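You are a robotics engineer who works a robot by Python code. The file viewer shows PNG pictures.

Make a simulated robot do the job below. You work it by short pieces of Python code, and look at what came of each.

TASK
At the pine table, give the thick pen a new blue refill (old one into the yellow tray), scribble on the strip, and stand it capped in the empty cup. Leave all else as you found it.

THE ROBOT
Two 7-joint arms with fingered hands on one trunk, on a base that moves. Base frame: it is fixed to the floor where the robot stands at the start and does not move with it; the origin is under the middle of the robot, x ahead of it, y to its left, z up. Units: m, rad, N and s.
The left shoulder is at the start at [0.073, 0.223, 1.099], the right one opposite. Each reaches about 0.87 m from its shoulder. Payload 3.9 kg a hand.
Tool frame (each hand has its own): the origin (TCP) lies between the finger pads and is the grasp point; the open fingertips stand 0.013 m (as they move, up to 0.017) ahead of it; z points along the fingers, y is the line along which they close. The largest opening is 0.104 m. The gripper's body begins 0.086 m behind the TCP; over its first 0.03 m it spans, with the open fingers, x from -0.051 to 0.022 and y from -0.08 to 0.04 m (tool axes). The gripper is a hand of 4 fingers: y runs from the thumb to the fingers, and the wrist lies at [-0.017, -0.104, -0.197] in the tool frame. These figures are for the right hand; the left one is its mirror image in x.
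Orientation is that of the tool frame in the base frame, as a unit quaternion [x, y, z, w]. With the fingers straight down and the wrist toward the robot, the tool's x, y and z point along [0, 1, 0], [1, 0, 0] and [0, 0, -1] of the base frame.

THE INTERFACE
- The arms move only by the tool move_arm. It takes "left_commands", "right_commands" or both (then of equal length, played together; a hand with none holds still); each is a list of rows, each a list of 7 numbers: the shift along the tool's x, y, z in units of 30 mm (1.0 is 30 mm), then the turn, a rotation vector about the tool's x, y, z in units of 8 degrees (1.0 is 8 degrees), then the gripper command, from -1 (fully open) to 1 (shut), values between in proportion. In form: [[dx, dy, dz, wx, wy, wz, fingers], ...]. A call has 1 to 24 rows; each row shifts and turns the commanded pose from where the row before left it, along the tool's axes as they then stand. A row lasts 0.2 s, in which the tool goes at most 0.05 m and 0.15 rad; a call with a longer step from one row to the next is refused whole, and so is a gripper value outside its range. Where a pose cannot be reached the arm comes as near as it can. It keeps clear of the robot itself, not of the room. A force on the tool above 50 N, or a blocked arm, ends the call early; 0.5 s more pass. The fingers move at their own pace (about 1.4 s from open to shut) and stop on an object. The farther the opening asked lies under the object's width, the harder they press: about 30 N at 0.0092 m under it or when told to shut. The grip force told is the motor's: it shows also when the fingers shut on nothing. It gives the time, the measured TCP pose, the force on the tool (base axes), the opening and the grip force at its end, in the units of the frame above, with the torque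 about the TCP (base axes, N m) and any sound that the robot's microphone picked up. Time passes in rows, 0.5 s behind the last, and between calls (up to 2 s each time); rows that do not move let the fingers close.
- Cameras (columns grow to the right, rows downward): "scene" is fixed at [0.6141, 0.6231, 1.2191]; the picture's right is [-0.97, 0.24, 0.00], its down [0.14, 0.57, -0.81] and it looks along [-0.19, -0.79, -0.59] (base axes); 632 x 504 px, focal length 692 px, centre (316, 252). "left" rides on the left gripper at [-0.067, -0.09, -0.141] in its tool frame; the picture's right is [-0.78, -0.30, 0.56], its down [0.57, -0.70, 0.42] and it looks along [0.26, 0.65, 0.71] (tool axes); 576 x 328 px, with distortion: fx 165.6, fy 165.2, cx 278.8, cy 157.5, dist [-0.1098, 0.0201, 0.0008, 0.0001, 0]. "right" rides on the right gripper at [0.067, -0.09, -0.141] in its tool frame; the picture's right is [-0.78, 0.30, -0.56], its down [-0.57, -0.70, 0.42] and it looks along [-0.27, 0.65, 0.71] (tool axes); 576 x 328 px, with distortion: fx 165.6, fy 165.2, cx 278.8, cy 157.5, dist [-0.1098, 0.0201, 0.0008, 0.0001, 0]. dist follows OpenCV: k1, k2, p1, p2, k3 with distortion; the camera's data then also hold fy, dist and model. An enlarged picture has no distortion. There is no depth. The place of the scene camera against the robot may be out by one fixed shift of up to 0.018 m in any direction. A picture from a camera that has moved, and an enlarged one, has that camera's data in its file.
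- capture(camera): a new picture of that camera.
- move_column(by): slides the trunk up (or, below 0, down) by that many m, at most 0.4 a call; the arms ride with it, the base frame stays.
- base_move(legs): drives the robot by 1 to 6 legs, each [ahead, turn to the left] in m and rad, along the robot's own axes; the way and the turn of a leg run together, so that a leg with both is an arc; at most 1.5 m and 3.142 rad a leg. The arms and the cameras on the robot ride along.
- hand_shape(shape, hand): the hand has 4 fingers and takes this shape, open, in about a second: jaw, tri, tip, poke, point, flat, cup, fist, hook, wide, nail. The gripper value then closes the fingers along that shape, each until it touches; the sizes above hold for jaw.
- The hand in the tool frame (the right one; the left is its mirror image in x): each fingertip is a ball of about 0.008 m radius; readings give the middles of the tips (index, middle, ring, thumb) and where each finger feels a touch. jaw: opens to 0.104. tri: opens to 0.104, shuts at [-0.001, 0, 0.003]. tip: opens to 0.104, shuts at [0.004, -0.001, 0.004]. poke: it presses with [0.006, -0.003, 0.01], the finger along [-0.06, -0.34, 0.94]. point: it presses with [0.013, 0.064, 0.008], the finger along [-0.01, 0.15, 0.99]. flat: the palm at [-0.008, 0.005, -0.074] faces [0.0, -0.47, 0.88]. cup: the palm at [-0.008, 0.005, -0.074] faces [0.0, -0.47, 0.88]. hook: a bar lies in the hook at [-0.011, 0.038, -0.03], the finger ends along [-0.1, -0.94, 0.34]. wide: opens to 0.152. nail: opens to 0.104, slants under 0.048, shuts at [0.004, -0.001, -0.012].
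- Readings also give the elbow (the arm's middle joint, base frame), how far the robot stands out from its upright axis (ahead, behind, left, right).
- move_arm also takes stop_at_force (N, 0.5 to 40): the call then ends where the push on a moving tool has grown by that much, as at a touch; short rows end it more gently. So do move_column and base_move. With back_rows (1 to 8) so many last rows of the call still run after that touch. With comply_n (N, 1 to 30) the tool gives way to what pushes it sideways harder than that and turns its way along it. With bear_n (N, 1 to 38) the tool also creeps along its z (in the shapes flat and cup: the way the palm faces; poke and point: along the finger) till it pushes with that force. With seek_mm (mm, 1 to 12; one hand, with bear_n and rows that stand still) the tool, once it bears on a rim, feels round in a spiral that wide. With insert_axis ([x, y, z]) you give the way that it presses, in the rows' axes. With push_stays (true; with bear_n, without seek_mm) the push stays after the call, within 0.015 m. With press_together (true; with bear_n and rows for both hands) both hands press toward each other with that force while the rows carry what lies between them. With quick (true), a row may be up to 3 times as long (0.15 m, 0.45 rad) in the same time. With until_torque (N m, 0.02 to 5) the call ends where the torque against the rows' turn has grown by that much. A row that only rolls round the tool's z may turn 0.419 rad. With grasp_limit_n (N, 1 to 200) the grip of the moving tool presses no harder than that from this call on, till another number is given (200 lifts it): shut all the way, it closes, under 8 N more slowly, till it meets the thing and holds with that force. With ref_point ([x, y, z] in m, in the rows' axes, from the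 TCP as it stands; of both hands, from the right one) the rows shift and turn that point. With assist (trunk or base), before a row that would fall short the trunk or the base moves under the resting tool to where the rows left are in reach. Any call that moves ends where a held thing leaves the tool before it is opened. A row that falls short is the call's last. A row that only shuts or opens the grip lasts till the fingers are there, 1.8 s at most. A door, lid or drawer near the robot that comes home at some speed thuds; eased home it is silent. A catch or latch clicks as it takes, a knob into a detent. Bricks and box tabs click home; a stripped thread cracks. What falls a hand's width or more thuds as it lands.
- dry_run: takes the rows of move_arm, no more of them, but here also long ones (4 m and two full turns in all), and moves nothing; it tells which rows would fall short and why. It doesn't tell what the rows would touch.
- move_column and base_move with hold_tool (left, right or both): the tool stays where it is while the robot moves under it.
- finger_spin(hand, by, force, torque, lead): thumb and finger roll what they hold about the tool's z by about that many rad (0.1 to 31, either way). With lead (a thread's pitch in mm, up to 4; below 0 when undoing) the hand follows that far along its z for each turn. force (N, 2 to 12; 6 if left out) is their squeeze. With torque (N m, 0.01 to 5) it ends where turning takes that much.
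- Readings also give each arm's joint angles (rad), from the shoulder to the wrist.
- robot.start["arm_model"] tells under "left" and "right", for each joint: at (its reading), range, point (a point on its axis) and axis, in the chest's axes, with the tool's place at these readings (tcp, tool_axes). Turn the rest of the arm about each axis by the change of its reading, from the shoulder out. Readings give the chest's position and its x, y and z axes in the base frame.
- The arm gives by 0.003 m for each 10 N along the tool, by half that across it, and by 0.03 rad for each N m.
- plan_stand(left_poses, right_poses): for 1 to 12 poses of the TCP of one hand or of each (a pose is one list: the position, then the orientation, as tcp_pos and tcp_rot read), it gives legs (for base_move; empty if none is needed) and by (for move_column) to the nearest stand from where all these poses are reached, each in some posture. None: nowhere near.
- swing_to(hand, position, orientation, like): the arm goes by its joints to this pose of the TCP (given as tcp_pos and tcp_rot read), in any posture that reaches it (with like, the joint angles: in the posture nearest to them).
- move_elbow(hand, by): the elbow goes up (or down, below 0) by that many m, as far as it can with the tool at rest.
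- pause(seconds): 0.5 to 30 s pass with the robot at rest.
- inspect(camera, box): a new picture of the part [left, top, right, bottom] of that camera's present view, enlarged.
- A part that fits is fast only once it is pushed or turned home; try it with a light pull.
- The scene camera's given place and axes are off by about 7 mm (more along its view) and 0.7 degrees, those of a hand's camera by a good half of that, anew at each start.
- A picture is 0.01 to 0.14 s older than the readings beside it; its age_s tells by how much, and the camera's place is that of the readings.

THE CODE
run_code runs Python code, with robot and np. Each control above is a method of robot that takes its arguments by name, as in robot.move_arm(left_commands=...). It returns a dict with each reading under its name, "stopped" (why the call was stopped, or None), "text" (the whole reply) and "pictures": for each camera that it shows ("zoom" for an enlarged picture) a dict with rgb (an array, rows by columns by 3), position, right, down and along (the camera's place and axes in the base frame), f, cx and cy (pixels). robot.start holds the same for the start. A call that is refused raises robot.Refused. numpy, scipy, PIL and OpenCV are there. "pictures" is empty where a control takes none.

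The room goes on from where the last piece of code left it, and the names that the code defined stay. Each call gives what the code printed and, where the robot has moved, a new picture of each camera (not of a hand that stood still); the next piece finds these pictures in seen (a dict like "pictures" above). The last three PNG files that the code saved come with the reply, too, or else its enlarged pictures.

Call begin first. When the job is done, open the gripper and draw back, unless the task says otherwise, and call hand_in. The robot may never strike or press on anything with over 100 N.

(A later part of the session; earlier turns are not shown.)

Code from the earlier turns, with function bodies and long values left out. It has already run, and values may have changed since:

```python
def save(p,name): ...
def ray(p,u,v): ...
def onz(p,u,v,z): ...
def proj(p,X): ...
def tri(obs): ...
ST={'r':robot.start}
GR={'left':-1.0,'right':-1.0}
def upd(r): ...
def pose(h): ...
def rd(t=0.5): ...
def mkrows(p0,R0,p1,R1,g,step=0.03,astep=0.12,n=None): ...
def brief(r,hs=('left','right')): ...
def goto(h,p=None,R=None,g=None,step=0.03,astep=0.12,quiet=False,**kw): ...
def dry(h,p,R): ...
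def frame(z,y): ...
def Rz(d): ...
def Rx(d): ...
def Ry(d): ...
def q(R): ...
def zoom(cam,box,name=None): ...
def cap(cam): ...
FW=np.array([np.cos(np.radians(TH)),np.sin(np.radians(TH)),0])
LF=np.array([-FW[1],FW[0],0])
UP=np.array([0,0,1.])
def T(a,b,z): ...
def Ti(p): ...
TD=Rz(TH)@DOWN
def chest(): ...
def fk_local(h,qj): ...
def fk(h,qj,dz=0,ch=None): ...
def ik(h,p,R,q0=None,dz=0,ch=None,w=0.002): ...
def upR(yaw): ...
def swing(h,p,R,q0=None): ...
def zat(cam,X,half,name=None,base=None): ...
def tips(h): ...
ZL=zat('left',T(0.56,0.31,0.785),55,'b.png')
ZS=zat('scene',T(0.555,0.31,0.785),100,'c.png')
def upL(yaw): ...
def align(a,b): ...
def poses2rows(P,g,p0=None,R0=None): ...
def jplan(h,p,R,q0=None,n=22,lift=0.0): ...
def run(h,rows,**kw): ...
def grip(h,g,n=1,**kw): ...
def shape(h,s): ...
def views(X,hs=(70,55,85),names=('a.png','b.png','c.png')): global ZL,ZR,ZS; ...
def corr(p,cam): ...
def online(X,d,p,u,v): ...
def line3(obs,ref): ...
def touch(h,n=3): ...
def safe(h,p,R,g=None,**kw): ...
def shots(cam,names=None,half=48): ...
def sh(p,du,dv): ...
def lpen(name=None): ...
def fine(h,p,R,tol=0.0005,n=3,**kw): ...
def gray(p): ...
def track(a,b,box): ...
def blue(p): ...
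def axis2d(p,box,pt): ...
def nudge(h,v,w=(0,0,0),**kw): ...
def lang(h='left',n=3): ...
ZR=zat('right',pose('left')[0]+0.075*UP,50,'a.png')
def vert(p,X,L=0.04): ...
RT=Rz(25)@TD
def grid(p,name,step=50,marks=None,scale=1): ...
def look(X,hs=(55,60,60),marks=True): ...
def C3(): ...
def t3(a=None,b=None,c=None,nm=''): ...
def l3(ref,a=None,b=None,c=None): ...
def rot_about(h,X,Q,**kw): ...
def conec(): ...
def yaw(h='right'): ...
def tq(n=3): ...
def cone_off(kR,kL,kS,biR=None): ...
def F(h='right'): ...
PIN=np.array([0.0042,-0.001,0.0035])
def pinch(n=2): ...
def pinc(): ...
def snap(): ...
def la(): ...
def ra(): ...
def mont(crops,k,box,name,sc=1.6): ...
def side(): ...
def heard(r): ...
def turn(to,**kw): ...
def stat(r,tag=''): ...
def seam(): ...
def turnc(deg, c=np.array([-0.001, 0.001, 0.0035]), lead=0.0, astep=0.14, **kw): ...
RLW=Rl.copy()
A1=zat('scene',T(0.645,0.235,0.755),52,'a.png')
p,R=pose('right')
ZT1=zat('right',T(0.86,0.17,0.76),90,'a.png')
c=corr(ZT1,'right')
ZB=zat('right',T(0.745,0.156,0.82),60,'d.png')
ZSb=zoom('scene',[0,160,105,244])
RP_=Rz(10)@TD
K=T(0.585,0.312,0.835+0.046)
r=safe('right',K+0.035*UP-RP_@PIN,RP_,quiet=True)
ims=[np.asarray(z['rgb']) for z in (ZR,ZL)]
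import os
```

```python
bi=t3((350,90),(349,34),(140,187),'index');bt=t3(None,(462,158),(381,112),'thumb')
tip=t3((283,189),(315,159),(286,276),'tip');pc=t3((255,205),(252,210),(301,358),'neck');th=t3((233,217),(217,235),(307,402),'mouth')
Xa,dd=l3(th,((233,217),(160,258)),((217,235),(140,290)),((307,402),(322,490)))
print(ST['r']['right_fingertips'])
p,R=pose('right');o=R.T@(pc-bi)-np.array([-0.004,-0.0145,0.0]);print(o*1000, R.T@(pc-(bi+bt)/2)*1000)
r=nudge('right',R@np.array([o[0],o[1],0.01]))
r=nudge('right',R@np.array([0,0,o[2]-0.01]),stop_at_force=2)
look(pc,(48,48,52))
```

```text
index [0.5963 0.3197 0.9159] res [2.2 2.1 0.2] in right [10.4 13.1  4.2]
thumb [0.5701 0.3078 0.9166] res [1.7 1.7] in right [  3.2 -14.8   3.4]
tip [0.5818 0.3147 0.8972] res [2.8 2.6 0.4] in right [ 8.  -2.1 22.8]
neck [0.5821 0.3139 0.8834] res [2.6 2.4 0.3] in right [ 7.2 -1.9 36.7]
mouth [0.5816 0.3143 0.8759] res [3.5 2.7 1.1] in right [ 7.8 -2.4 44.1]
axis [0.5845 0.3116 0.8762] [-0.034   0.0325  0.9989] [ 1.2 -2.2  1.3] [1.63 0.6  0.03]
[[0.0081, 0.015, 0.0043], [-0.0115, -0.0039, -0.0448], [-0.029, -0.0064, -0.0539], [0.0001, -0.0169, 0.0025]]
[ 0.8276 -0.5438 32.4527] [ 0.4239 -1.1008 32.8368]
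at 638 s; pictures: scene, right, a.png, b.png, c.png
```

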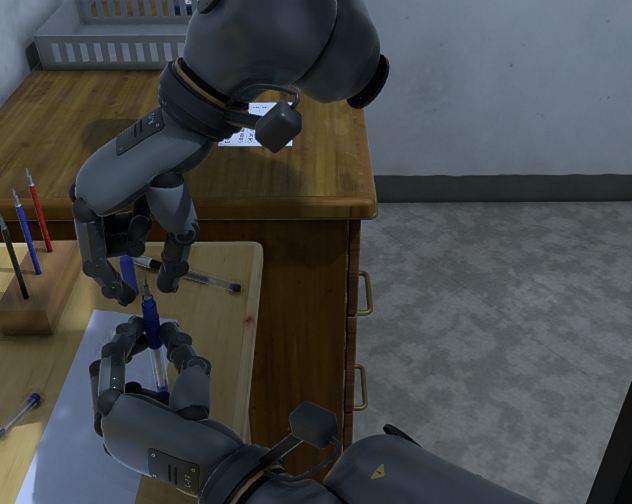

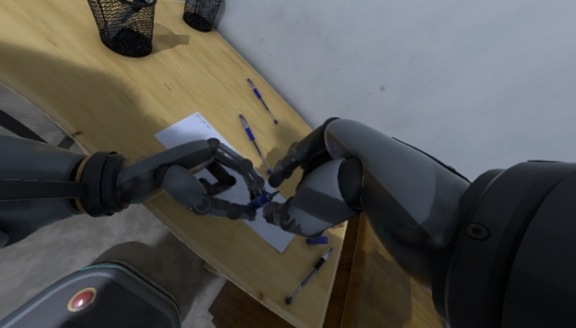

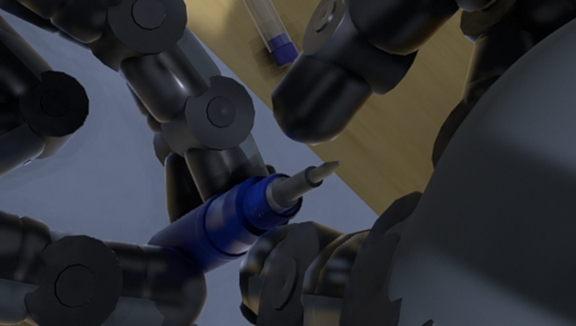

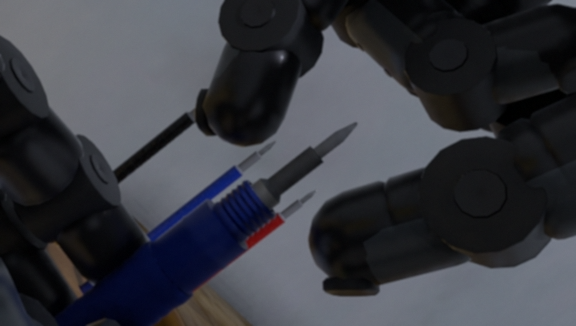

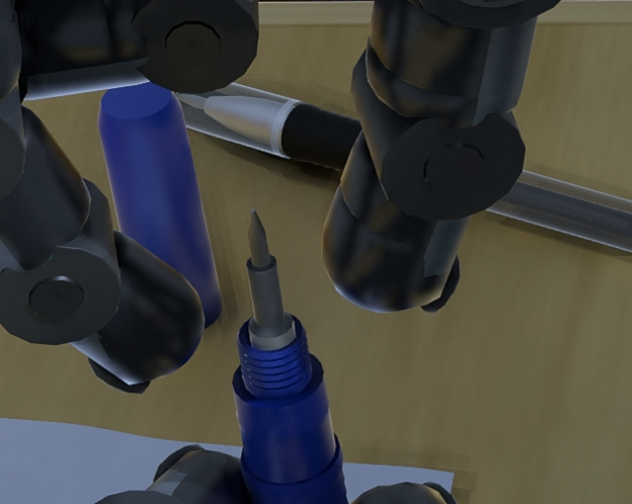

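```python
r=nudge('right',-0.0007*UP)
r=grip('right',0.86,1)
r=grip('right',1.0,3,grasp_limit_n=3);print(side(),r['right_grip_force'],r['right_finger_gap'],r['right_fingertips'],r.get('right_touch'))
A1=zat('scene',pc,52)
dd=T(-0.015,0.015,1);dd/=np.linalg.norm(dd)
p,R=pose('right')
r=goto('right',p+0.015*dd,R,step=0.003,stop_at_force=3);print(side())
look(pc+0.008*UP,(48,48,52));save(np.hstack([A1['rgb'],ZS['rgb']]),'c.png')
```

```text
[ 0.6 -0.5 16.4] 3.3 0.0001 [[0.0075, 0.0065, 0.0048], [-0.0115, -0.004, -0.0517], [-0.0303, -0.0065, -0.0585], [-0.0004, -0.0079, 0.0032]] [[0.0054, 0.0014, 0.0037], None, None, [0.0022, -0.0021, 0.003]]
right p [0.6377 0.177  0.902 ] q [ 0.721  0.693 -0.001  0.   ] F [-0.2, 0.4, -0.3] T [0.02, 0.03, -0.01] gap 0.0001 gf 2.7
  > left_touch: [[-0.0079, 0.0071, 0.0041], [0.0106, 0.0054, 0.0041], -, [-0.0001, -0.005, 0.0026]]
  > right_touch: [[0.0038, 0.0012, 0.0054], -, -, [0.003, -0.0021, 0.0027]]
  err mm [-0.0281 -0.7677  1.0034] deg 0.0
[-0.7  0.2 16.4]
at 642 s; pictures: scene, right, a.png, b.png, c.png
```

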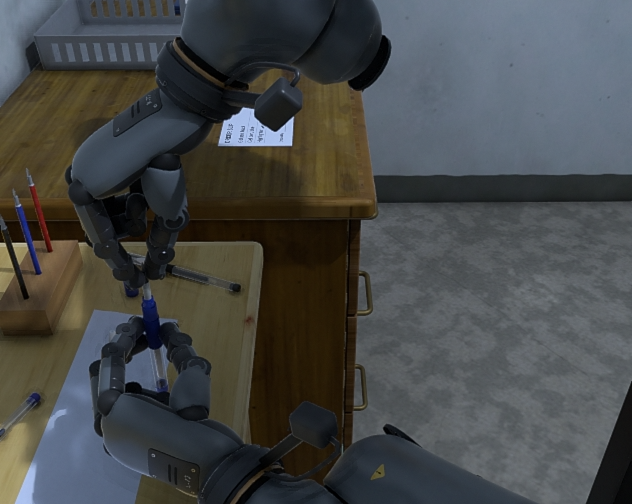

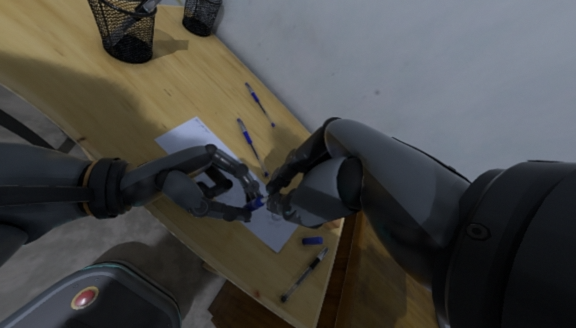

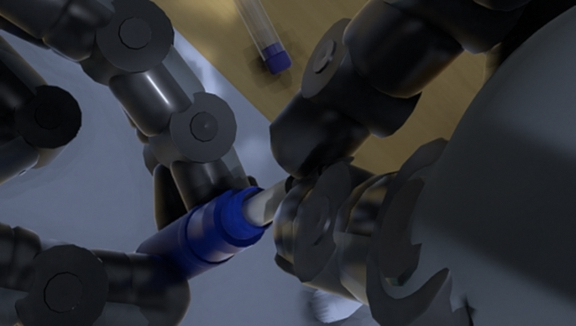

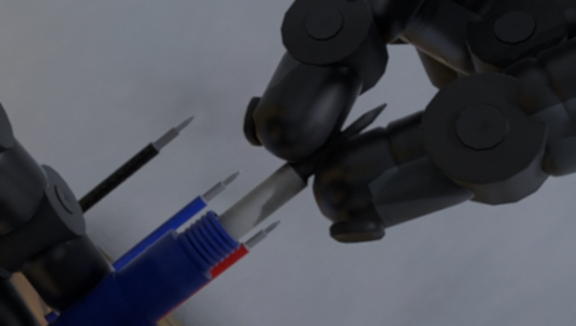

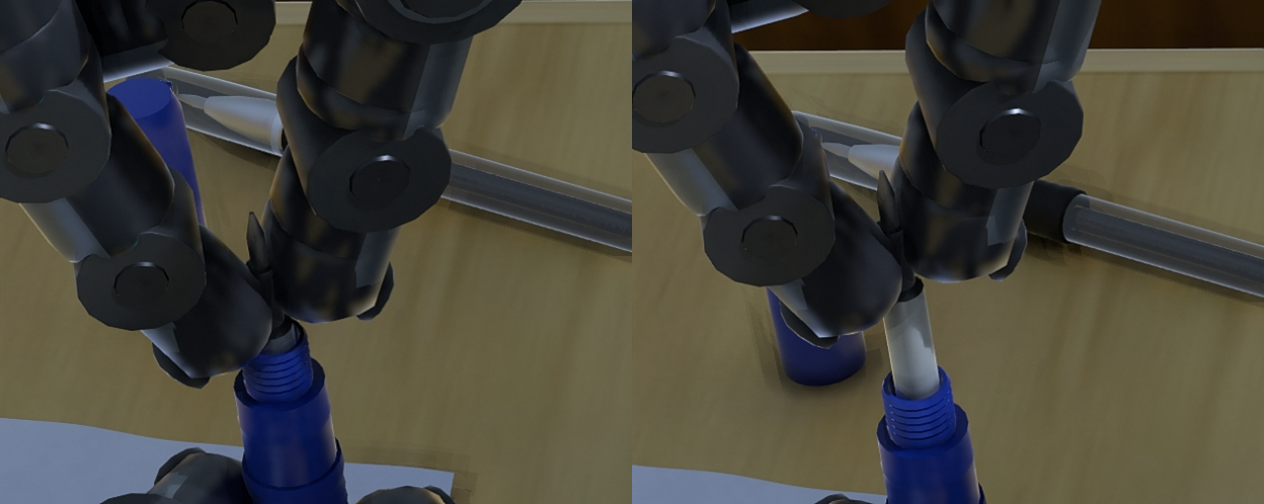

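```python
p,R=pose('right')
r=goto('right',p+0.05*dd,R,step=0.006,stop_at_force=2.5);print(side())
if not r['stopped']:
    r=goto('right',p+0.11*dd,R,step=0.006,stop_at_force=2.5);print(side())
look(pc+0.055*UP,(55,85,105))
```

```text
right p [0.6364 0.1783 0.9518] q [ 0.721  0.693 -0.001  0.   ] F [-0.1, -0.9, -0.4] T [-0.01, 0.02, 0.03] gap 0.0001 gf 2.8
  > left_touch: [[-0.0081, 0.0074, 0.0043], [0.0111, 0.0046, 0.0042], -, [-0.0007, -0.0063, 0.0032]]
  > right_touch: [[0.0044, 0.001, 0.0048], -, -, [0.0036, -0.0019, 0.003]]
  err mm [-0.7271  0.4076 -0.1888] deg 0.0
[ 0.7  1.1 16.4]
right p [0.6376 0.1799 1.0123] q [ 0.721  0.693 -0.001  0.   ] F [-0.1, -0.1, 0.0] T [0.0, -0.01, 0.01] gap 0.0001 gf 3.3
  > left_touch: [[-0.0077, 0.0069, 0.0038], [0.0111, 0.005, 0.0037], -, [-0.0004, -0.0061, 0.0033]]
  > right_touch: [[0.0054, 0.0008, 0.0039], -, -, [0.0028, -0.0022, 0.0037]]
  err mm [1.1603 0.9368 0.3247] deg 0.0
[ 1.4  0.4 15.6]
at 647 s; pictures: scene, right, a.png, b.png, c.png
```

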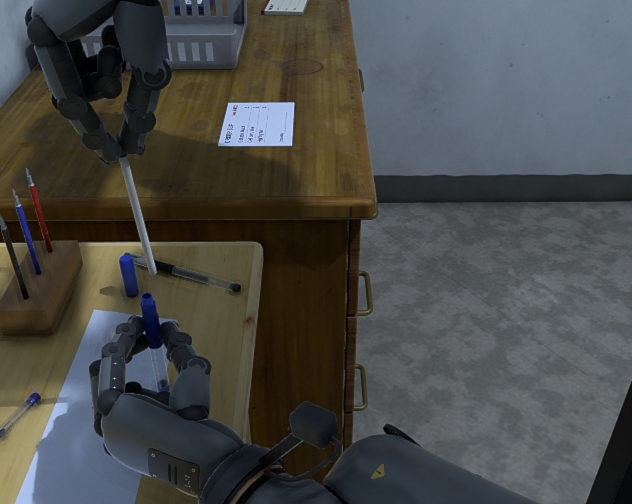

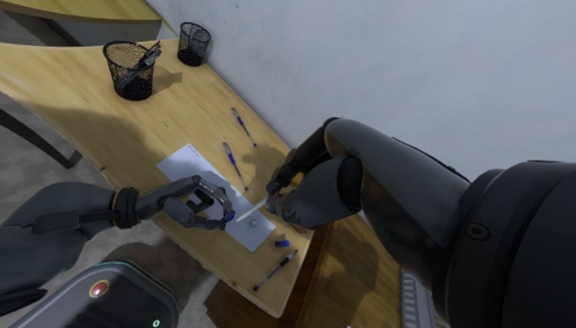

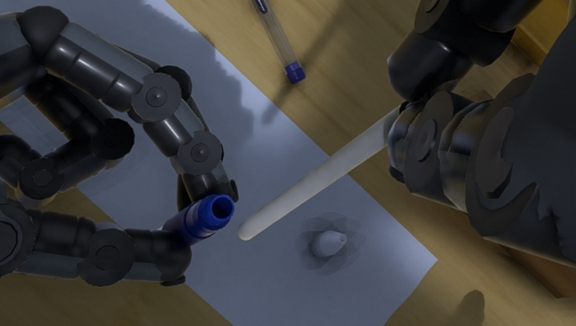

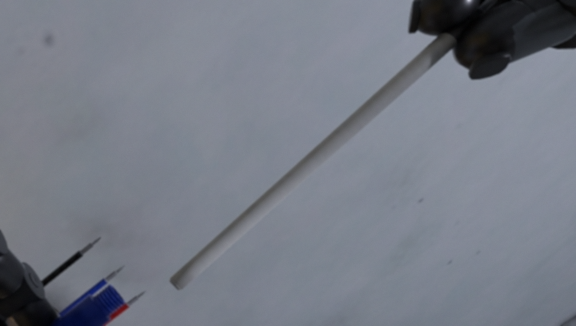

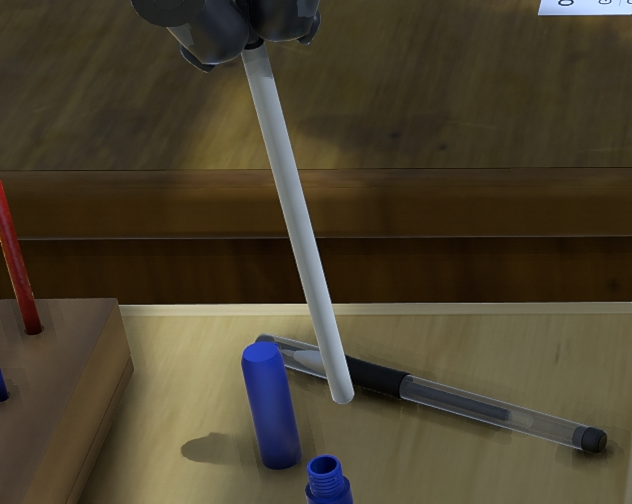

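```python
tl=t3((243,234),(176,283),(342,396),'tail');p,R=pose('right');tail_t=R.T@(tl-p);pin_t=np.array([0.0036,-0.0007,0.004])
d_t=(tail_t-pin_t);Lr=np.linalg.norm(d_t);d_t/=Lr;print(Lr,d_t)
R1=Rz(-28)@TD
want=T(0,np.sin(np.radians(22)),-np.cos(np.radians(22)))
R2=align(R1@d_t,want)@R1
Ptail=T(0.865,0.235,0.775)
p2=Ptail-R2@tail_t;print(Ti(p2),ik('right',p2,R2)[1:3])
r=safe('right',T(0.72,0.29,1.0),Rz(-10)@TD,step=0.03,quiet=True)
r=safe('right',T(0.85,0.25,0.93),R1,step=0.025,quiet=True)
r=safe('right',p2,R2,step=0.015,astep=0.08,quiet=True);print(side(),heard(r))
ZR=zat('right',T(0.865,0.2,0.78),85,'a.png');ZL=zat('left',T(0.865,0.2,0.8),60,'b.png')
```

```text
tail [0.5765 0.3068 0.8942] res [2.8 2.2 0.8] in right [ -3.1  -8.7 118.1]
0.11454993973859881 [-0.0589 -0.0696  0.9958]
[0.8635 0.1874 0.8834] (np.float64(1.7211975472847338e-06), np.float64(0.9871149037435747))
[ 0.6  0.5 15.6] []
at 652 s; pictures: scene, right, a.png, b.png
```

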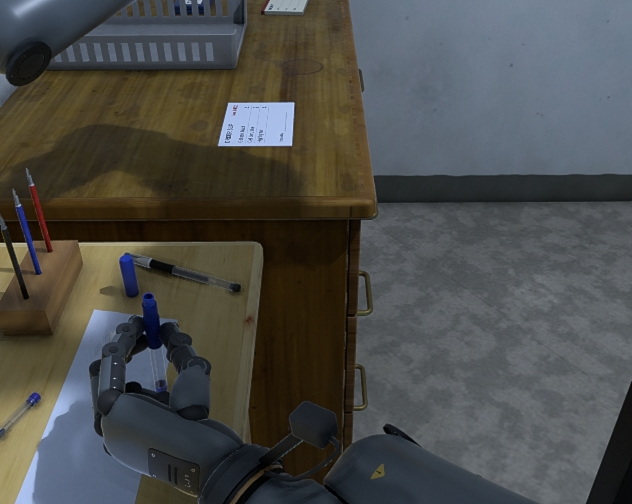

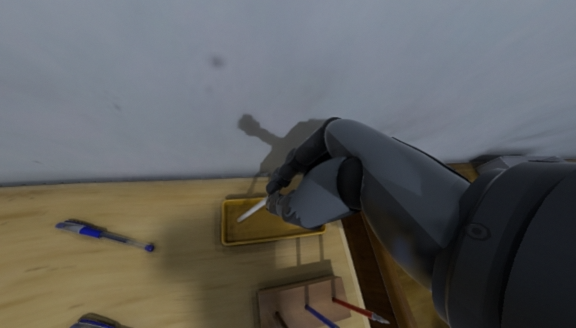

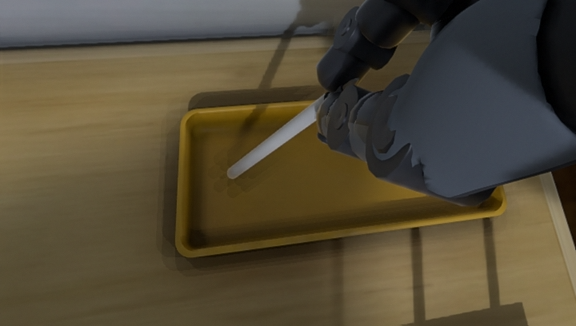

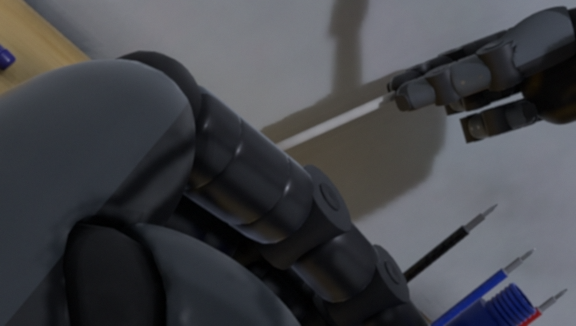

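```python
p,R=pose('right');pin0=p+R@pin_t
def arc(a):
    return T(0.865,0.237-Lr*np.sin(np.radians(a)),0.7495+Lr*np.cos(np.radians(a)))-R2@pin_t
P=[(p+(arc(24)-p)*s,R2) for s in np.linspace(0,1,6)[1:]]+[(arc(a),R2) for a in range(28,57,4)]
rows=poses2rows(P,1.0,p,R);t=robot.dry_run(right_commands=rows)['text'];assert 'every row' in t,t
r=run('right',rows,stop_at_force=2.5);print(side(),heard(r))
ZR=zat('right',T(0.865,0.18,0.78),95,'a.png')
print(robot.dry_run(right_commands=mkrows(*pose('right'),arc(76),R2,1.0,n=5))['text'])
```

```text
right p [ 0.8822 -0.001   0.8599] q [ 0.897  0.392  0.153 -0.135] F [-0.3, 0.2, -0.7] T [-0.02, -0.02, 0.01] gap 0.0001 gf 3.1
STOPPED stopped in row 6 (right hand): the force on the tool changed by as much as was asked; the commanded pose now lies on the row's line, as far along as the tool got
  > left_touch: [[-0.0081, 0.007, 0.0036], [0.0106, 0.0051, 0.0039], -, [0.0004, -0.0056, 0.003]]
  > right_touch: [[0.0051, 0.0019, 0.0034], -, -, [0.0032, -0.0024, 0.0032]]
[0.86, 0.639, -1.169, 1.281, 0.543, -0.867, 1.749]
[ 0.6  0.8 15.6] []
every row is in reach
right fingertips at the last pose, as now bent (base frame): [[0.88, -0.064, 0.779], [0.851, -0.09, 0.824], [0.836, -0.104, 0.824], [0.865, -0.06, 0.778]]
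at 654 s; pictures: scene, right, a.png
```

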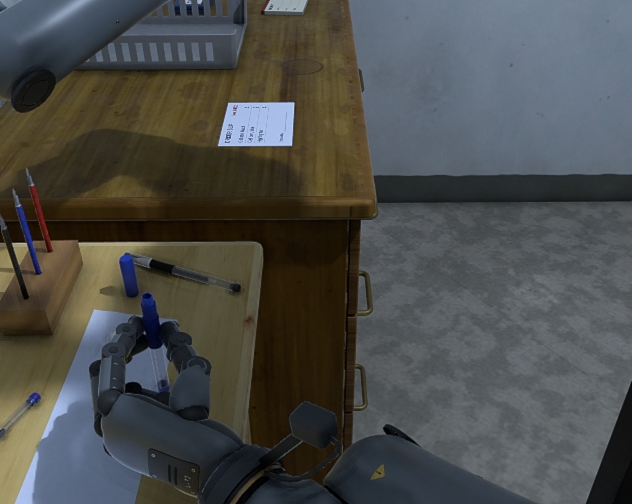

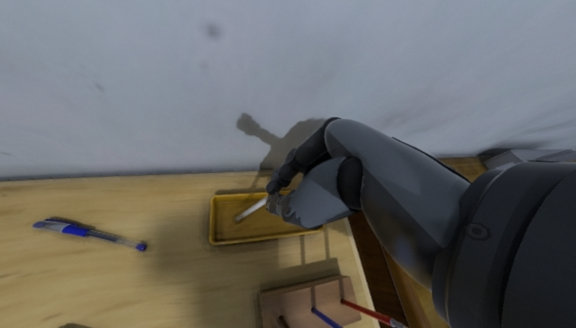

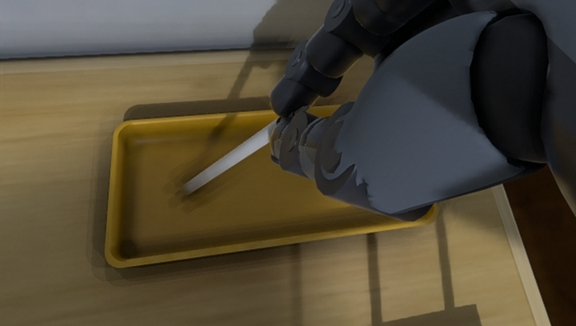

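```python
import inspect as _i
print(pose('right'), pose('left'))
```

```text
(array([ 0.8822, -0.001 ,  0.8599]), array([[ 0.6458,  0.7446,  0.1687],
       [ 0.662 , -0.6562,  0.3622],
       [ 0.3804, -0.1222, -0.9167]])) (array([0.6376, 0.1831, 0.8357]), array([[ 0.0979,  0.9923, -0.0763],
       [-0.0536, -0.0713, -0.996 ],
       [-0.9938,  0.1016,  0.0462]]))
at 654 s; pictures: none, as the robot has not moved
```

```python
for c,n in (('right','a.png'),('scene','b.png'),('left','c.png')):
    save(cap(c),n)
r=rd();print(r['text'])
print(Ti(pose('right')[0]), pin_t, Lr, R2)
```

```text
time: 654.4
left_tcp_pos: [0.6377, 0.1831, 0.8357]
left_tcp_rot: [0.53, 0.443, -0.505, 0.518]
left_contact_force: [0.6, -0.3, 0.7]
left_mean force: [-0.24, -0.16, -0.28]
left_torque: [0.01, 0.0, 0.02]
left_finger_gap: 0.0064
left_grip_force: 10.0
left_shape: tri
left_fingertips: [[-0.0077, 0.0121, 0.0038], [0.0118, 0.0118, 0.0037], [0.0298, -0.0044, -0.0631], [-0.0012, -0.0121, 0.0029]]
left_touch: [[-0.0083, 0.0076, 0.0043], [0.0113, 0.0052, 0.0043], -, [-0.0008, -0.0063, 0.0025]]
left_joint angles: [0.227, 0.71, -1.307, 1.562, 0.972, 0.777, 1.11]
left_elbow: [0.431, 0.6127, 1.0364]
right_tcp_pos: [0.8822, -0.0012, 0.8598]
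right_tcp_rot: [0.897, 0.392, 0.153, -0.135]
right_contact_force: [-0.2, 0.2, 0.4]
right_mean force: [0.13, -0.2, 0.34]
right_torque: [0.01, 0.01, -0.02]
right_finger_gap: 0.0001
right_grip_force: 2.9
right_shape: tip
right_fingertips: [[0.0065, 0.0061, 0.0038], [-0.0116, -0.0041, -0.052], [-0.0304, -0.0057, -0.06], [-0.0004, -0.0079, 0.0032]]
right_touch: [[0.0053, 0.0014, 0.0043], -, -, [0.0028, -0.0019, 0.0035]]
right_joint angles: [0.86, 0.639, -1.169, 1.281, 0.543, -0.867, 1.749]
right_elbow: [0.441, -0.1344, 1.1291]
trunk travel left (down, up): [-0.722, 0.218]
robot x, y, heading: [0.2114, 0.2627, -0.209]
stands out: [0.749, 0.242, 0.46, 0.412]
chest position: [0.2104, 0.2626, 1.2685]
chest axes: [[0.979, -0.204, -0.0001], [0.204, 0.979, -0.0001], [0.0001, 0.0, 1.0]]
[0.8622 0.1868 0.8598] [ 0.0036 -0.0007  0.004 ] 0.11454993973859881 [[ 0.639   0.7501  0.1704]
 [ 0.6676 -0.6509  0.3615]
 [ 0.382  -0.1173 -0.9167]]
at 654 s; pictures: scene, a.png, b.png, c.png
```

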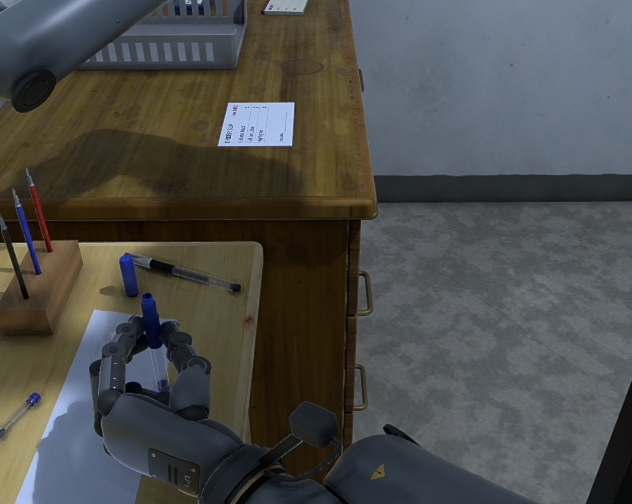

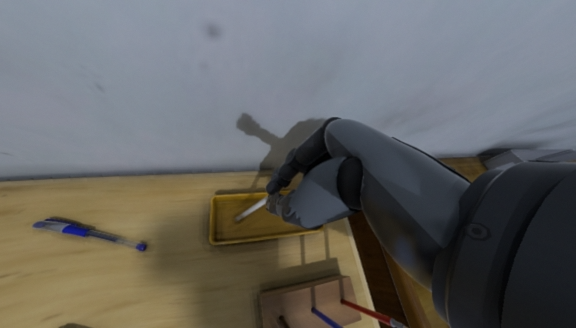

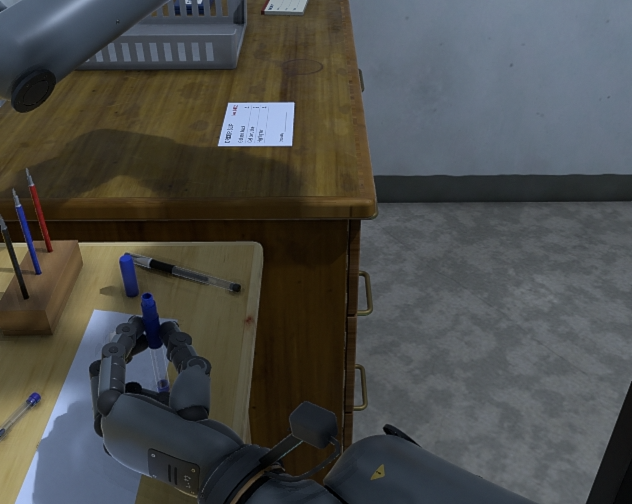

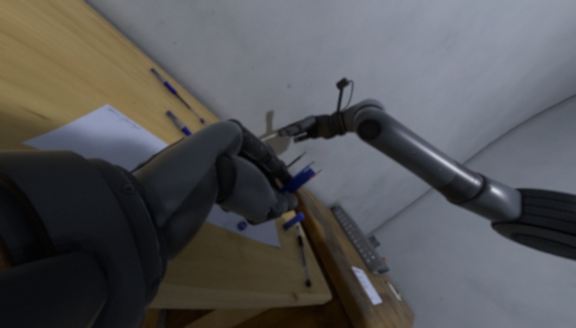

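```python
p0,R0=pose('right')
P=[(arc(a)+0.002*UP,R2) for a in range(28,53,4)]
rows=poses2rows(P,GR['right'],p0,R0)
print(robot.dry_run(right_commands=rows)['text'].split('\n')[0])
r=upd(robot.move_arm(right_commands=rows));brief(r,('right',));touch('right',2)
Z=zat('right',T(0.865,0.19,0.78),80,'a.png')
```

```text
every row is in reach
right p [ 0.8737 -0.0464  0.8239] q [ 0.894  0.398  0.155 -0.133] F [-0.2, 0.8, 0.4] T [-0.02, 0.01, 0.0] gap 0.0001 gf 2.8
  > left_touch: [[-0.0074, 0.0065, 0.0047], [0.0109, 0.0058, 0.0042], -, [0.0003, -0.0063, 0.0026]]
  > right_touch: [[0.0053, 0.0011, 0.0036], -, -, [0.0029, -0.0021, 0.0035]]
  index tip [6.5 6.1 3.8] touch-tip [-1.3 -4.9  0.1] ang 1.0
  thumb tip [-0.4 -7.9  3.2] touch-tip [ 3.8  5.9 -0.4] ang -3.0
  gap 0.0001 gf 3.3 F [-0.18, -0.09, 0.02]
at 657 s; pictures: scene, right, a.png
```

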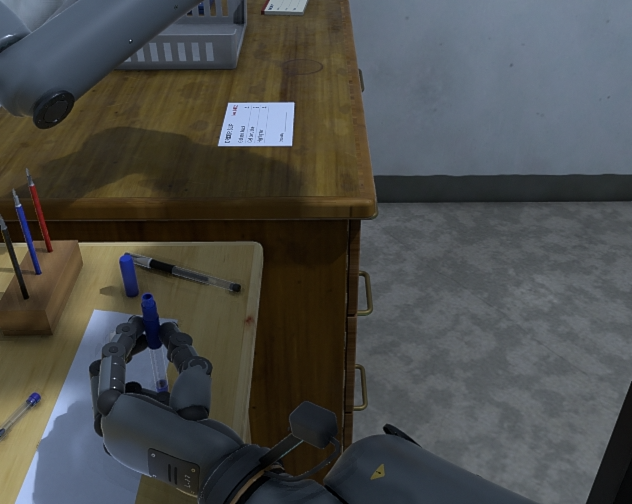

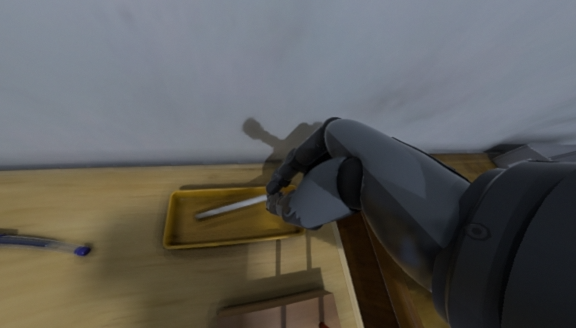

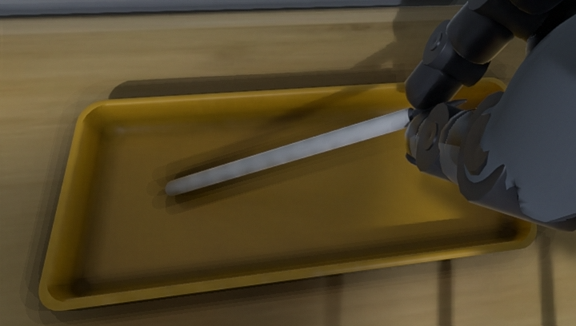

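```python
p0,R0=pose('right')
P=[(arc(a)+0.002*UP,R2) for a in range(56,69,4)]
rows=poses2rows(P,GR['right'],p0,R0)
print(robot.dry_run(right_commands=rows)['text'].split('\n')[0])
r=upd(robot.move_arm(right_commands=rows));brief(r,('right',))
Z=zat('right',T(0.865,0.17,0.77),90,'a.png')
Z2=zat('left',T(0.78,0.13,0.85),60,'b.png')
```

```text
every row is in reach
right p [ 0.8727 -0.0595  0.7966] q [ 0.896  0.396  0.152 -0.135] F [-1.3, -0.6, -0.1] T [-0.03, 0.0, -0.02] gap 0.0001 gf 3.0
  > left_touch: [[-0.0082, 0.0069, 0.0044], [0.0111, 0.0066, 0.0039], -, [0.0002, -0.0059, 0.0033]]
  > right_touch: [[0.0056, 0.0012, 0.0041], -, -, [0.0033, -0.0026, 0.0035]]
at 658 s; pictures: scene, right, a.png, b.png
```

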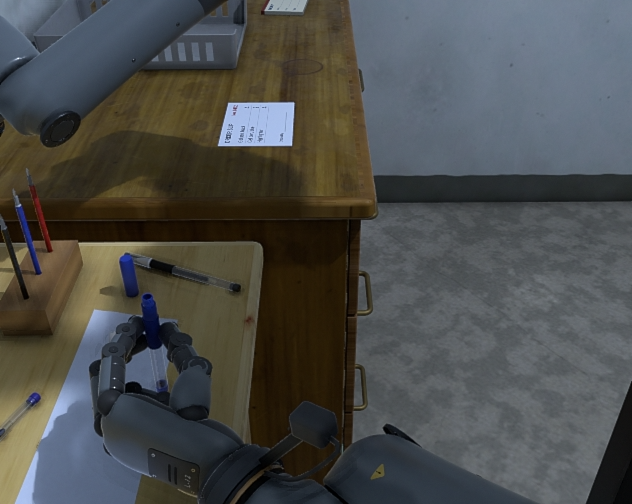

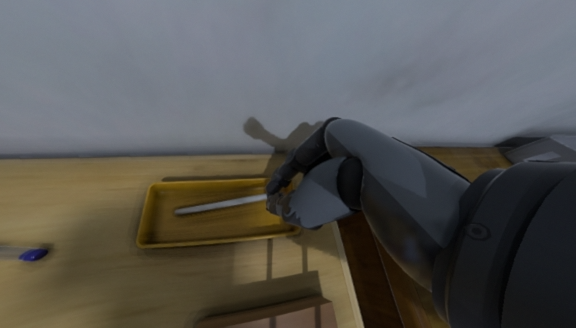

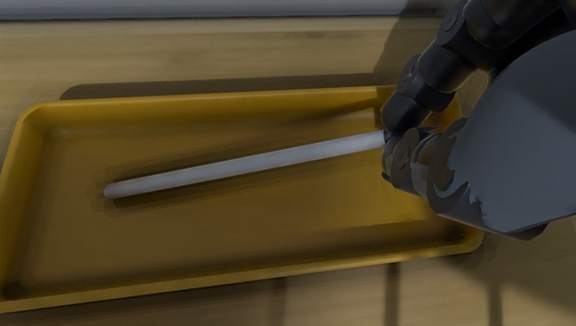

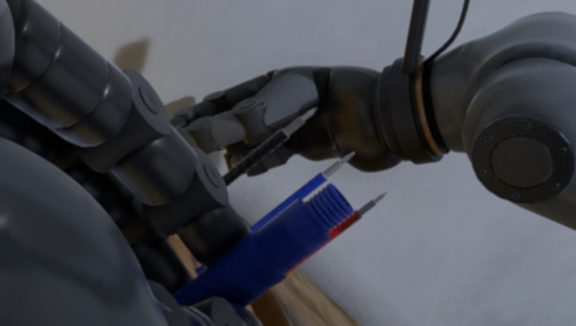

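```python
print('tail',Ti(onz(Z,110,191,0.751)))
p0,R0=pose('right')
P=[(arc(a)+0.002*UP+0.004*LF,R2) for a in (72,75,78)]
rows=poses2rows(P,GR['right'],p0,R0)
print(robot.dry_run(right_commands=rows)['text'].split('\n')[0])
r=upd(robot.move_arm(right_commands=rows,stop_at_force=4));brief(r,('right',));print(r['stopped'])
Z=zat('right',T(0.865,0.17,0.77),90,'a.png')
Z2=zat('left',T(0.78,0.13,0.85),60,'b.png')
```

```text
tail [0.8629 0.2446 0.751 ]
every row is in reach
right p [ 0.8694 -0.0628  0.7793] q [ 0.894  0.398  0.154 -0.133] F [-0.3, 0.6, -0.3] T [0.02, 0.03, 0.01] gap 0.0001 gf 3.2
  > left_touch: [[-0.008, 0.0064, 0.0039], [0.0113, 0.0047, 0.0043], -, [-0.0004, -0.0059, 0.0027]]
  > right_touch: [[0.0053, 0.0013, 0.0037], -, -, [0.003, -0.0012, 0.0028]]
None
at 660 s; pictures: scene, right, a.png, b.png
```

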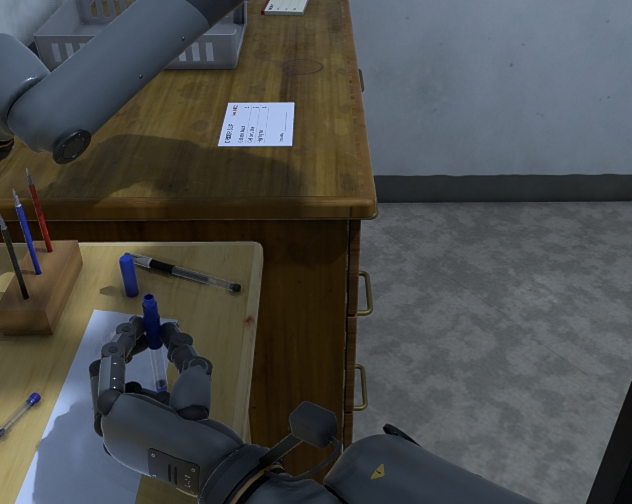

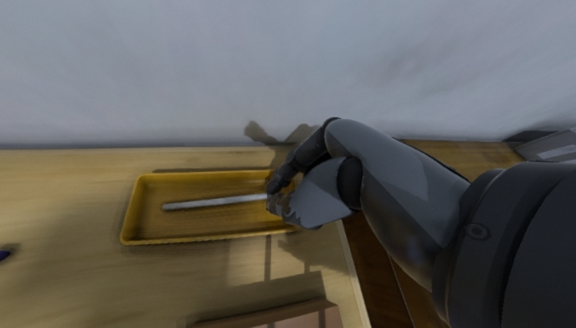

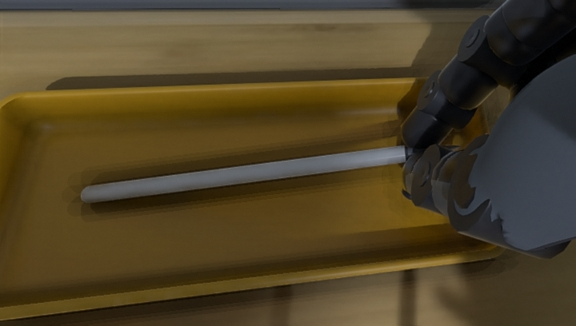

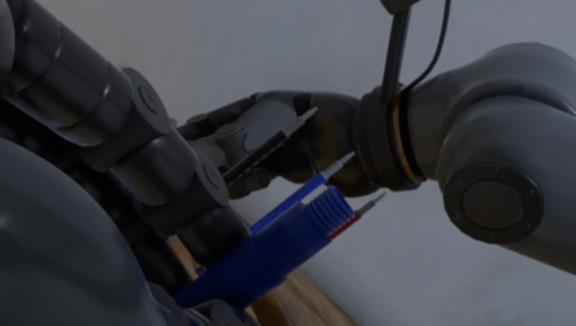

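```python
r=grip('right',0.68,4);print(r['right_finger_gap'],heard(r) if 'heard' in globals() else '')
Z=zat('right',T(0.865,0.17,0.77),90,'a.png')
p,R=pose('right')
r=goto('right',p+0.06*UP+0.005*FW,R,step=0.015)
Z=zat('right',T(0.865,0.17,0.75),70,'b.png')
```

```text
0.0169 []
right p [ 0.8741 -0.0637  0.8388] q [ 0.894  0.398  0.155 -0.133] F [-0.3, 0.1, 0.2] T [0.01, 0.01, 0.01] gap 0.0169 gf 0.0
  > left_touch: [[-0.008, 0.0064, 0.004], [0.0106, 0.0055, 0.0035], -, [-0.0003, -0.0059, 0.0032]]
  err mm [-0.2852 -0.0348 -0.7   ] deg 0.11
at 663 s; pictures: scene, right, a.png, b.png
```

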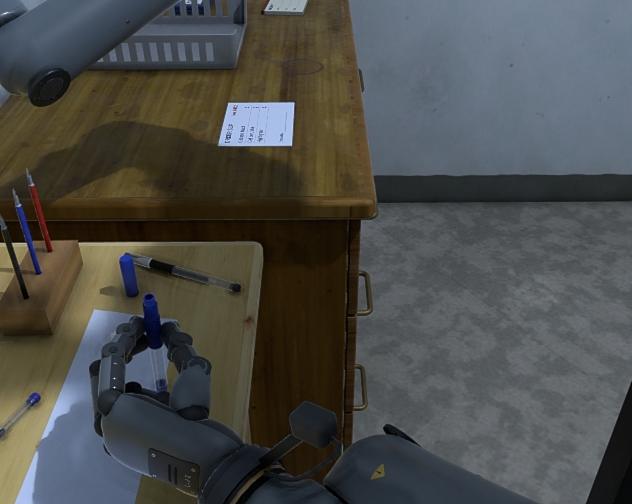

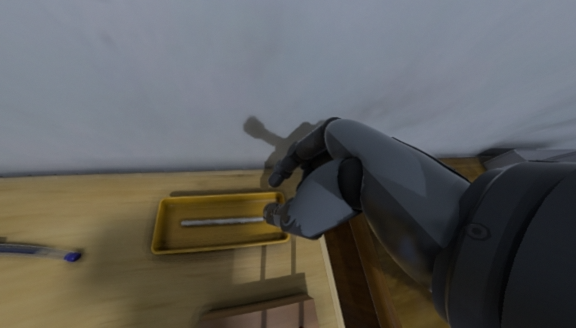

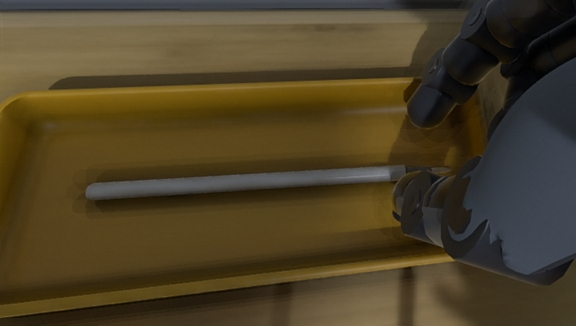

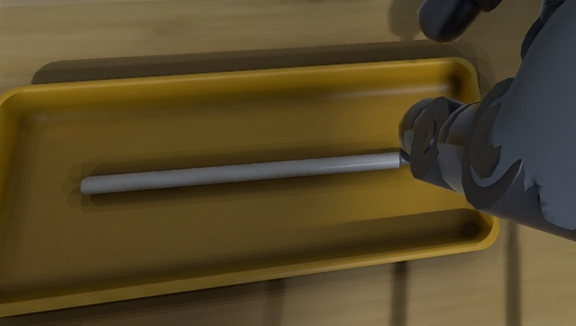

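```python
p,R=pose('right')
safe('right',T(0.86,0.13,0.93),R,quiet=True)
Zt=zat('right',T(0.865,0.175,0.75),50,'a.png')
safe('right',T(0.744,0.156,0.925),RT)
r=rd();print(r['right_joint angles'],r['right_fingertips'],r['right_finger_gap'])
```

```text
right p [ 0.7612 -0.006   0.9252] q [0.624 0.782 0.002 0.   ] F [-0.4, 0.0, 1.8] T [0.02, 0.02, 0.02] gap 0.0169 gf 0.1
  > left_touch: [[-0.0082, 0.0059, 0.0031], [0.0116, 0.0049, 0.0038], -, [-0.0003, -0.0054, 0.0029]]
  err mm [1.0454 0.0755 0.2   ] deg 0.26
[0.932, 1.145, -1.328, 1.92, 0.738, -0.728, 0.888] [[0.0083, 0.0149, 0.0037], [-0.011, -0.0042, -0.0464], [-0.0297, -0.0071, -0.0541], [-0.0009, -0.0173, 0.0028]] 0.0169
at 667 s; pictures: scene, right, a.png
```

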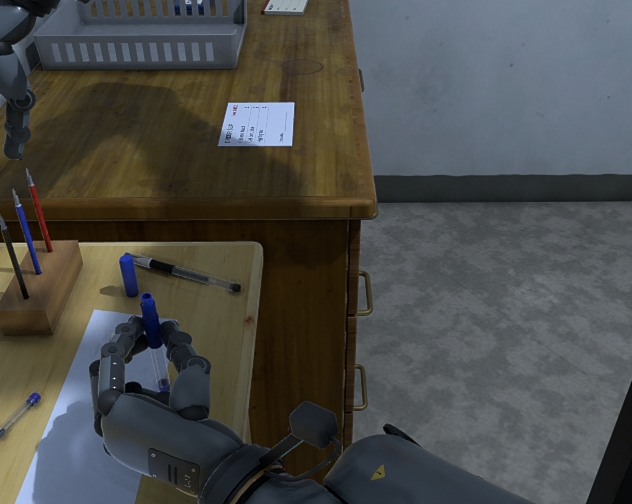

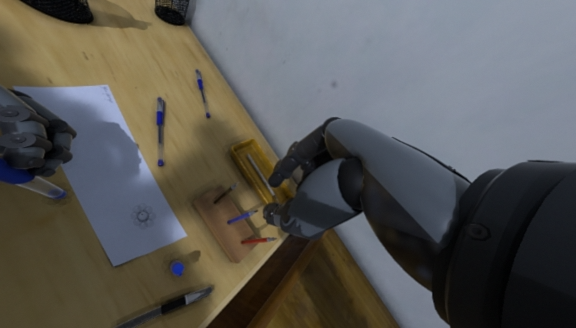

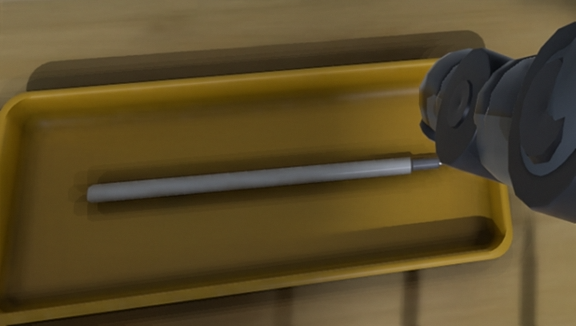

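```python
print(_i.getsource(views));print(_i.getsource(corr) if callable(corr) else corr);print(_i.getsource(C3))
look(T(0.744,0.156,0.88),(55,48,55))
```

```text
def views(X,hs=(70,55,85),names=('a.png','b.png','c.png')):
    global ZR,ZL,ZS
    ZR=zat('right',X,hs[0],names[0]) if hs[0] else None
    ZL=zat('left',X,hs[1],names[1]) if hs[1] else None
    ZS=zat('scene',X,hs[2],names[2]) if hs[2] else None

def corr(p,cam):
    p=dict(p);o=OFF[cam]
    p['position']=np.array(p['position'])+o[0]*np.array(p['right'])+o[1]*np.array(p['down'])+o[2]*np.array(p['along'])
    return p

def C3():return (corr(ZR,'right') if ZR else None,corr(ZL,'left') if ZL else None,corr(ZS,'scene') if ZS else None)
at 667 s; pictures: a.png, b.png, c.png
```

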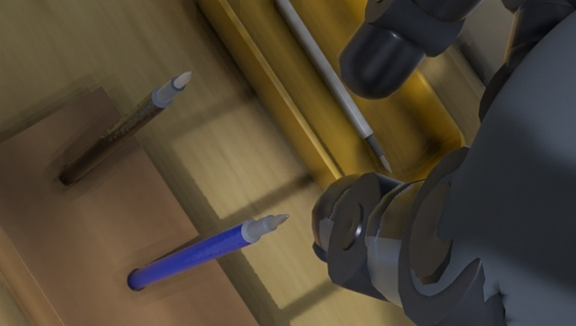

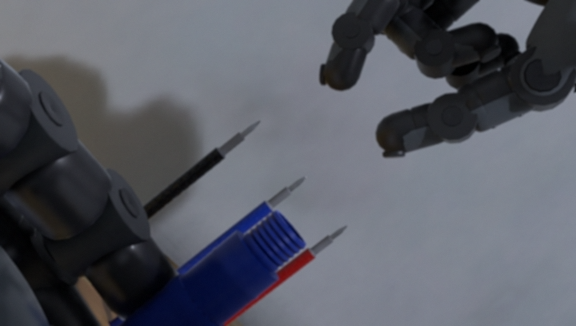

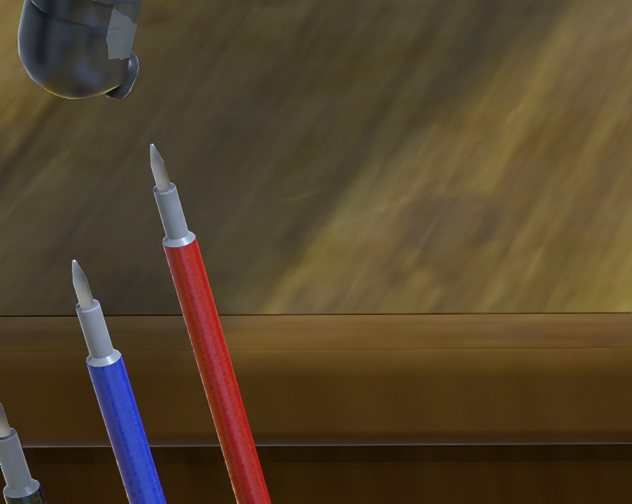

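```python
Xt=t3((288,215),(304,177),(74,260),'tip')
Xn=t3((259,228),(279,197),(96,331),'neck')
Xth=t3((345,207),(394,134),(71,47),'thumb')
Xi=t3((371,68),(340,75),None,'index')
Xb=t3((135,279),None,None,'') if False else None
l3(Xn,((288,215),(135,279)),((304,177),(185,270)),((74,260),(147,500)))
```

```text
tip [0.7381 0.1512 0.8816] res [3.2 2.5 0.8] in right [-0.7 -8.  41.9]
neck [0.7372 0.1518 0.8683] res [3.8 2.7 1.3] in right [ 0.2 -8.7 55.2]
thumb [0.7287 0.1504 0.9202] res [2.8 1.7 1.3] in right [  2.7 -16.8   3.3]
index [0.7546 0.169  0.9186] res [1.9 1.9] in right [ 8.6 14.5  4.9]
axis [0.7417 0.1482 0.8683] [ 0.009  -0.0023  1.    ] [ 0.6 -1.6  1.1] [1.63 0.57 0.  ]
at 667 s; pictures: none, as the robot has not moved
```

```python
p,R=pose('right')
d=R@(np.array([-1.5,-8.7,55])-np.array([3.3,-1.0,22]))/1000
grip('right',0.62,2)
goto('right',p+d*np.array([1,1,0]),R,quiet=True)
goto('right',p+d,R,step=0.01)
r=rd();print(r['right_fingertips'])
look(pose('right')[0]-0.012*UP,(48,48,55))
```

```text
right p [ 0.7543 -0.0131  0.8916] q [ 0.624  0.782  0.001 -0.001] F [-0.1, 0.1, 0.7] T [0.04, 0.03, 0.0] gap 0.0196 gf 0.0
  > left_touch: [[-0.0088, 0.0069, 0.0035], [0.011, 0.0049, 0.0033], -, [0.0, -0.0062, 0.0033]]
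  err mm [-0.2803  0.3368  1.1336] deg 0.14
[[0.008, 0.0171, 0.0042], [-0.011, -0.0042, -0.0464], [-0.0297, -0.0071, -0.0541], [-0.0006, -0.0191, 0.0033]]
at 670 s; pictures: scene, right, a.png, b.png, c.png
```

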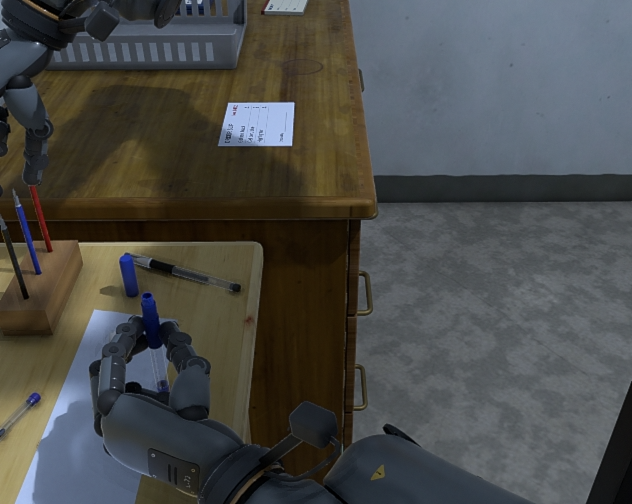

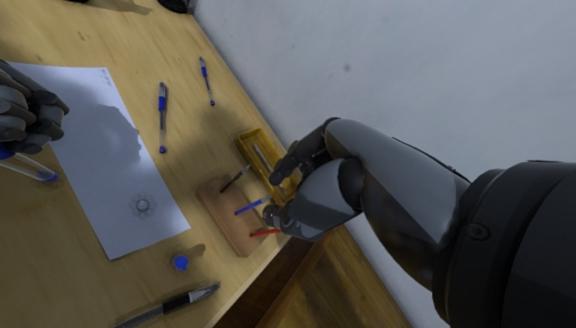

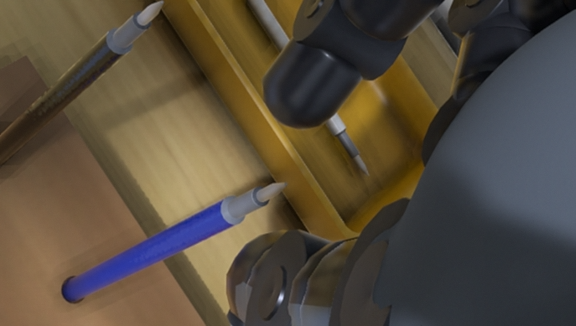

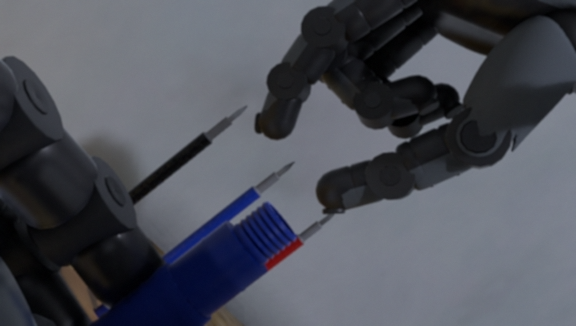

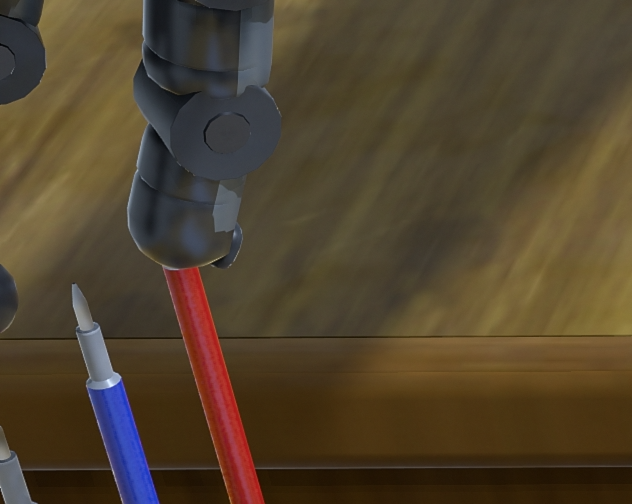

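```python
Xt=t3((284,185),(294,162),(75,285),'tip')
Xn=t3((243,205),(267,183),(97,354),'neck')
Xth=t3((272,275),(336,190),(179,217),'thumb')
Xi=t3((302,92),(277,121),(-30,293),'index')
# two-camera versions
for nm,a,b,c in (('neck',(243,205),(267,183),(97,354)),('thumb',(272,275),(336,190),(179,217)),('index',(302,92),(277,121),(-30,293))):
    t3(a,b,None,nm+' RL');t3(a,None,c,nm+' RS')
```

```text
tip [0.7391 0.1499 0.8814] res [2.9 2.8 1.1] in right [ 2.   0.1 10.2]
neck [0.7383 0.1503 0.8678] res [3.3 2.9 1. ] in right [ 2.7 -0.5 23.8]
thumb [0.7224 0.1403 0.888 ] res [3.2 2.5 0.9] in right [  0.4 -19.1   3.6]
index [0.7514 0.1619 0.8867] res [2.5 2.6 0.6] in right [ 7.7 16.3  5. ]
neck RL [0.7377 0.1502 0.8685] res [3.1 3.1] in right [ 2.9 -1.1 23.1]
neck RS [0.7389 0.148  0.8647] res [1.5 1.5] in right [ 0.3 -0.9 26.9]
thumb RL [0.7217 0.1403 0.8883] res [2.8 2.8] in right [  0.7 -19.7   3.3]
thumb RS [0.7226 0.1382 0.8857] res [1.8 1.8] in right [ -1.6 -19.8   5.8]
index RL [0.7513 0.1618 0.8871] res [2.5 2.5] in right [ 7.6 16.2  4.6]
index RS [0.7518 0.16   0.8845] res [0.7 0.7] in right [ 5.8 15.9  7.2]
at 670 s; pictures: none, as the robot has not moved
```

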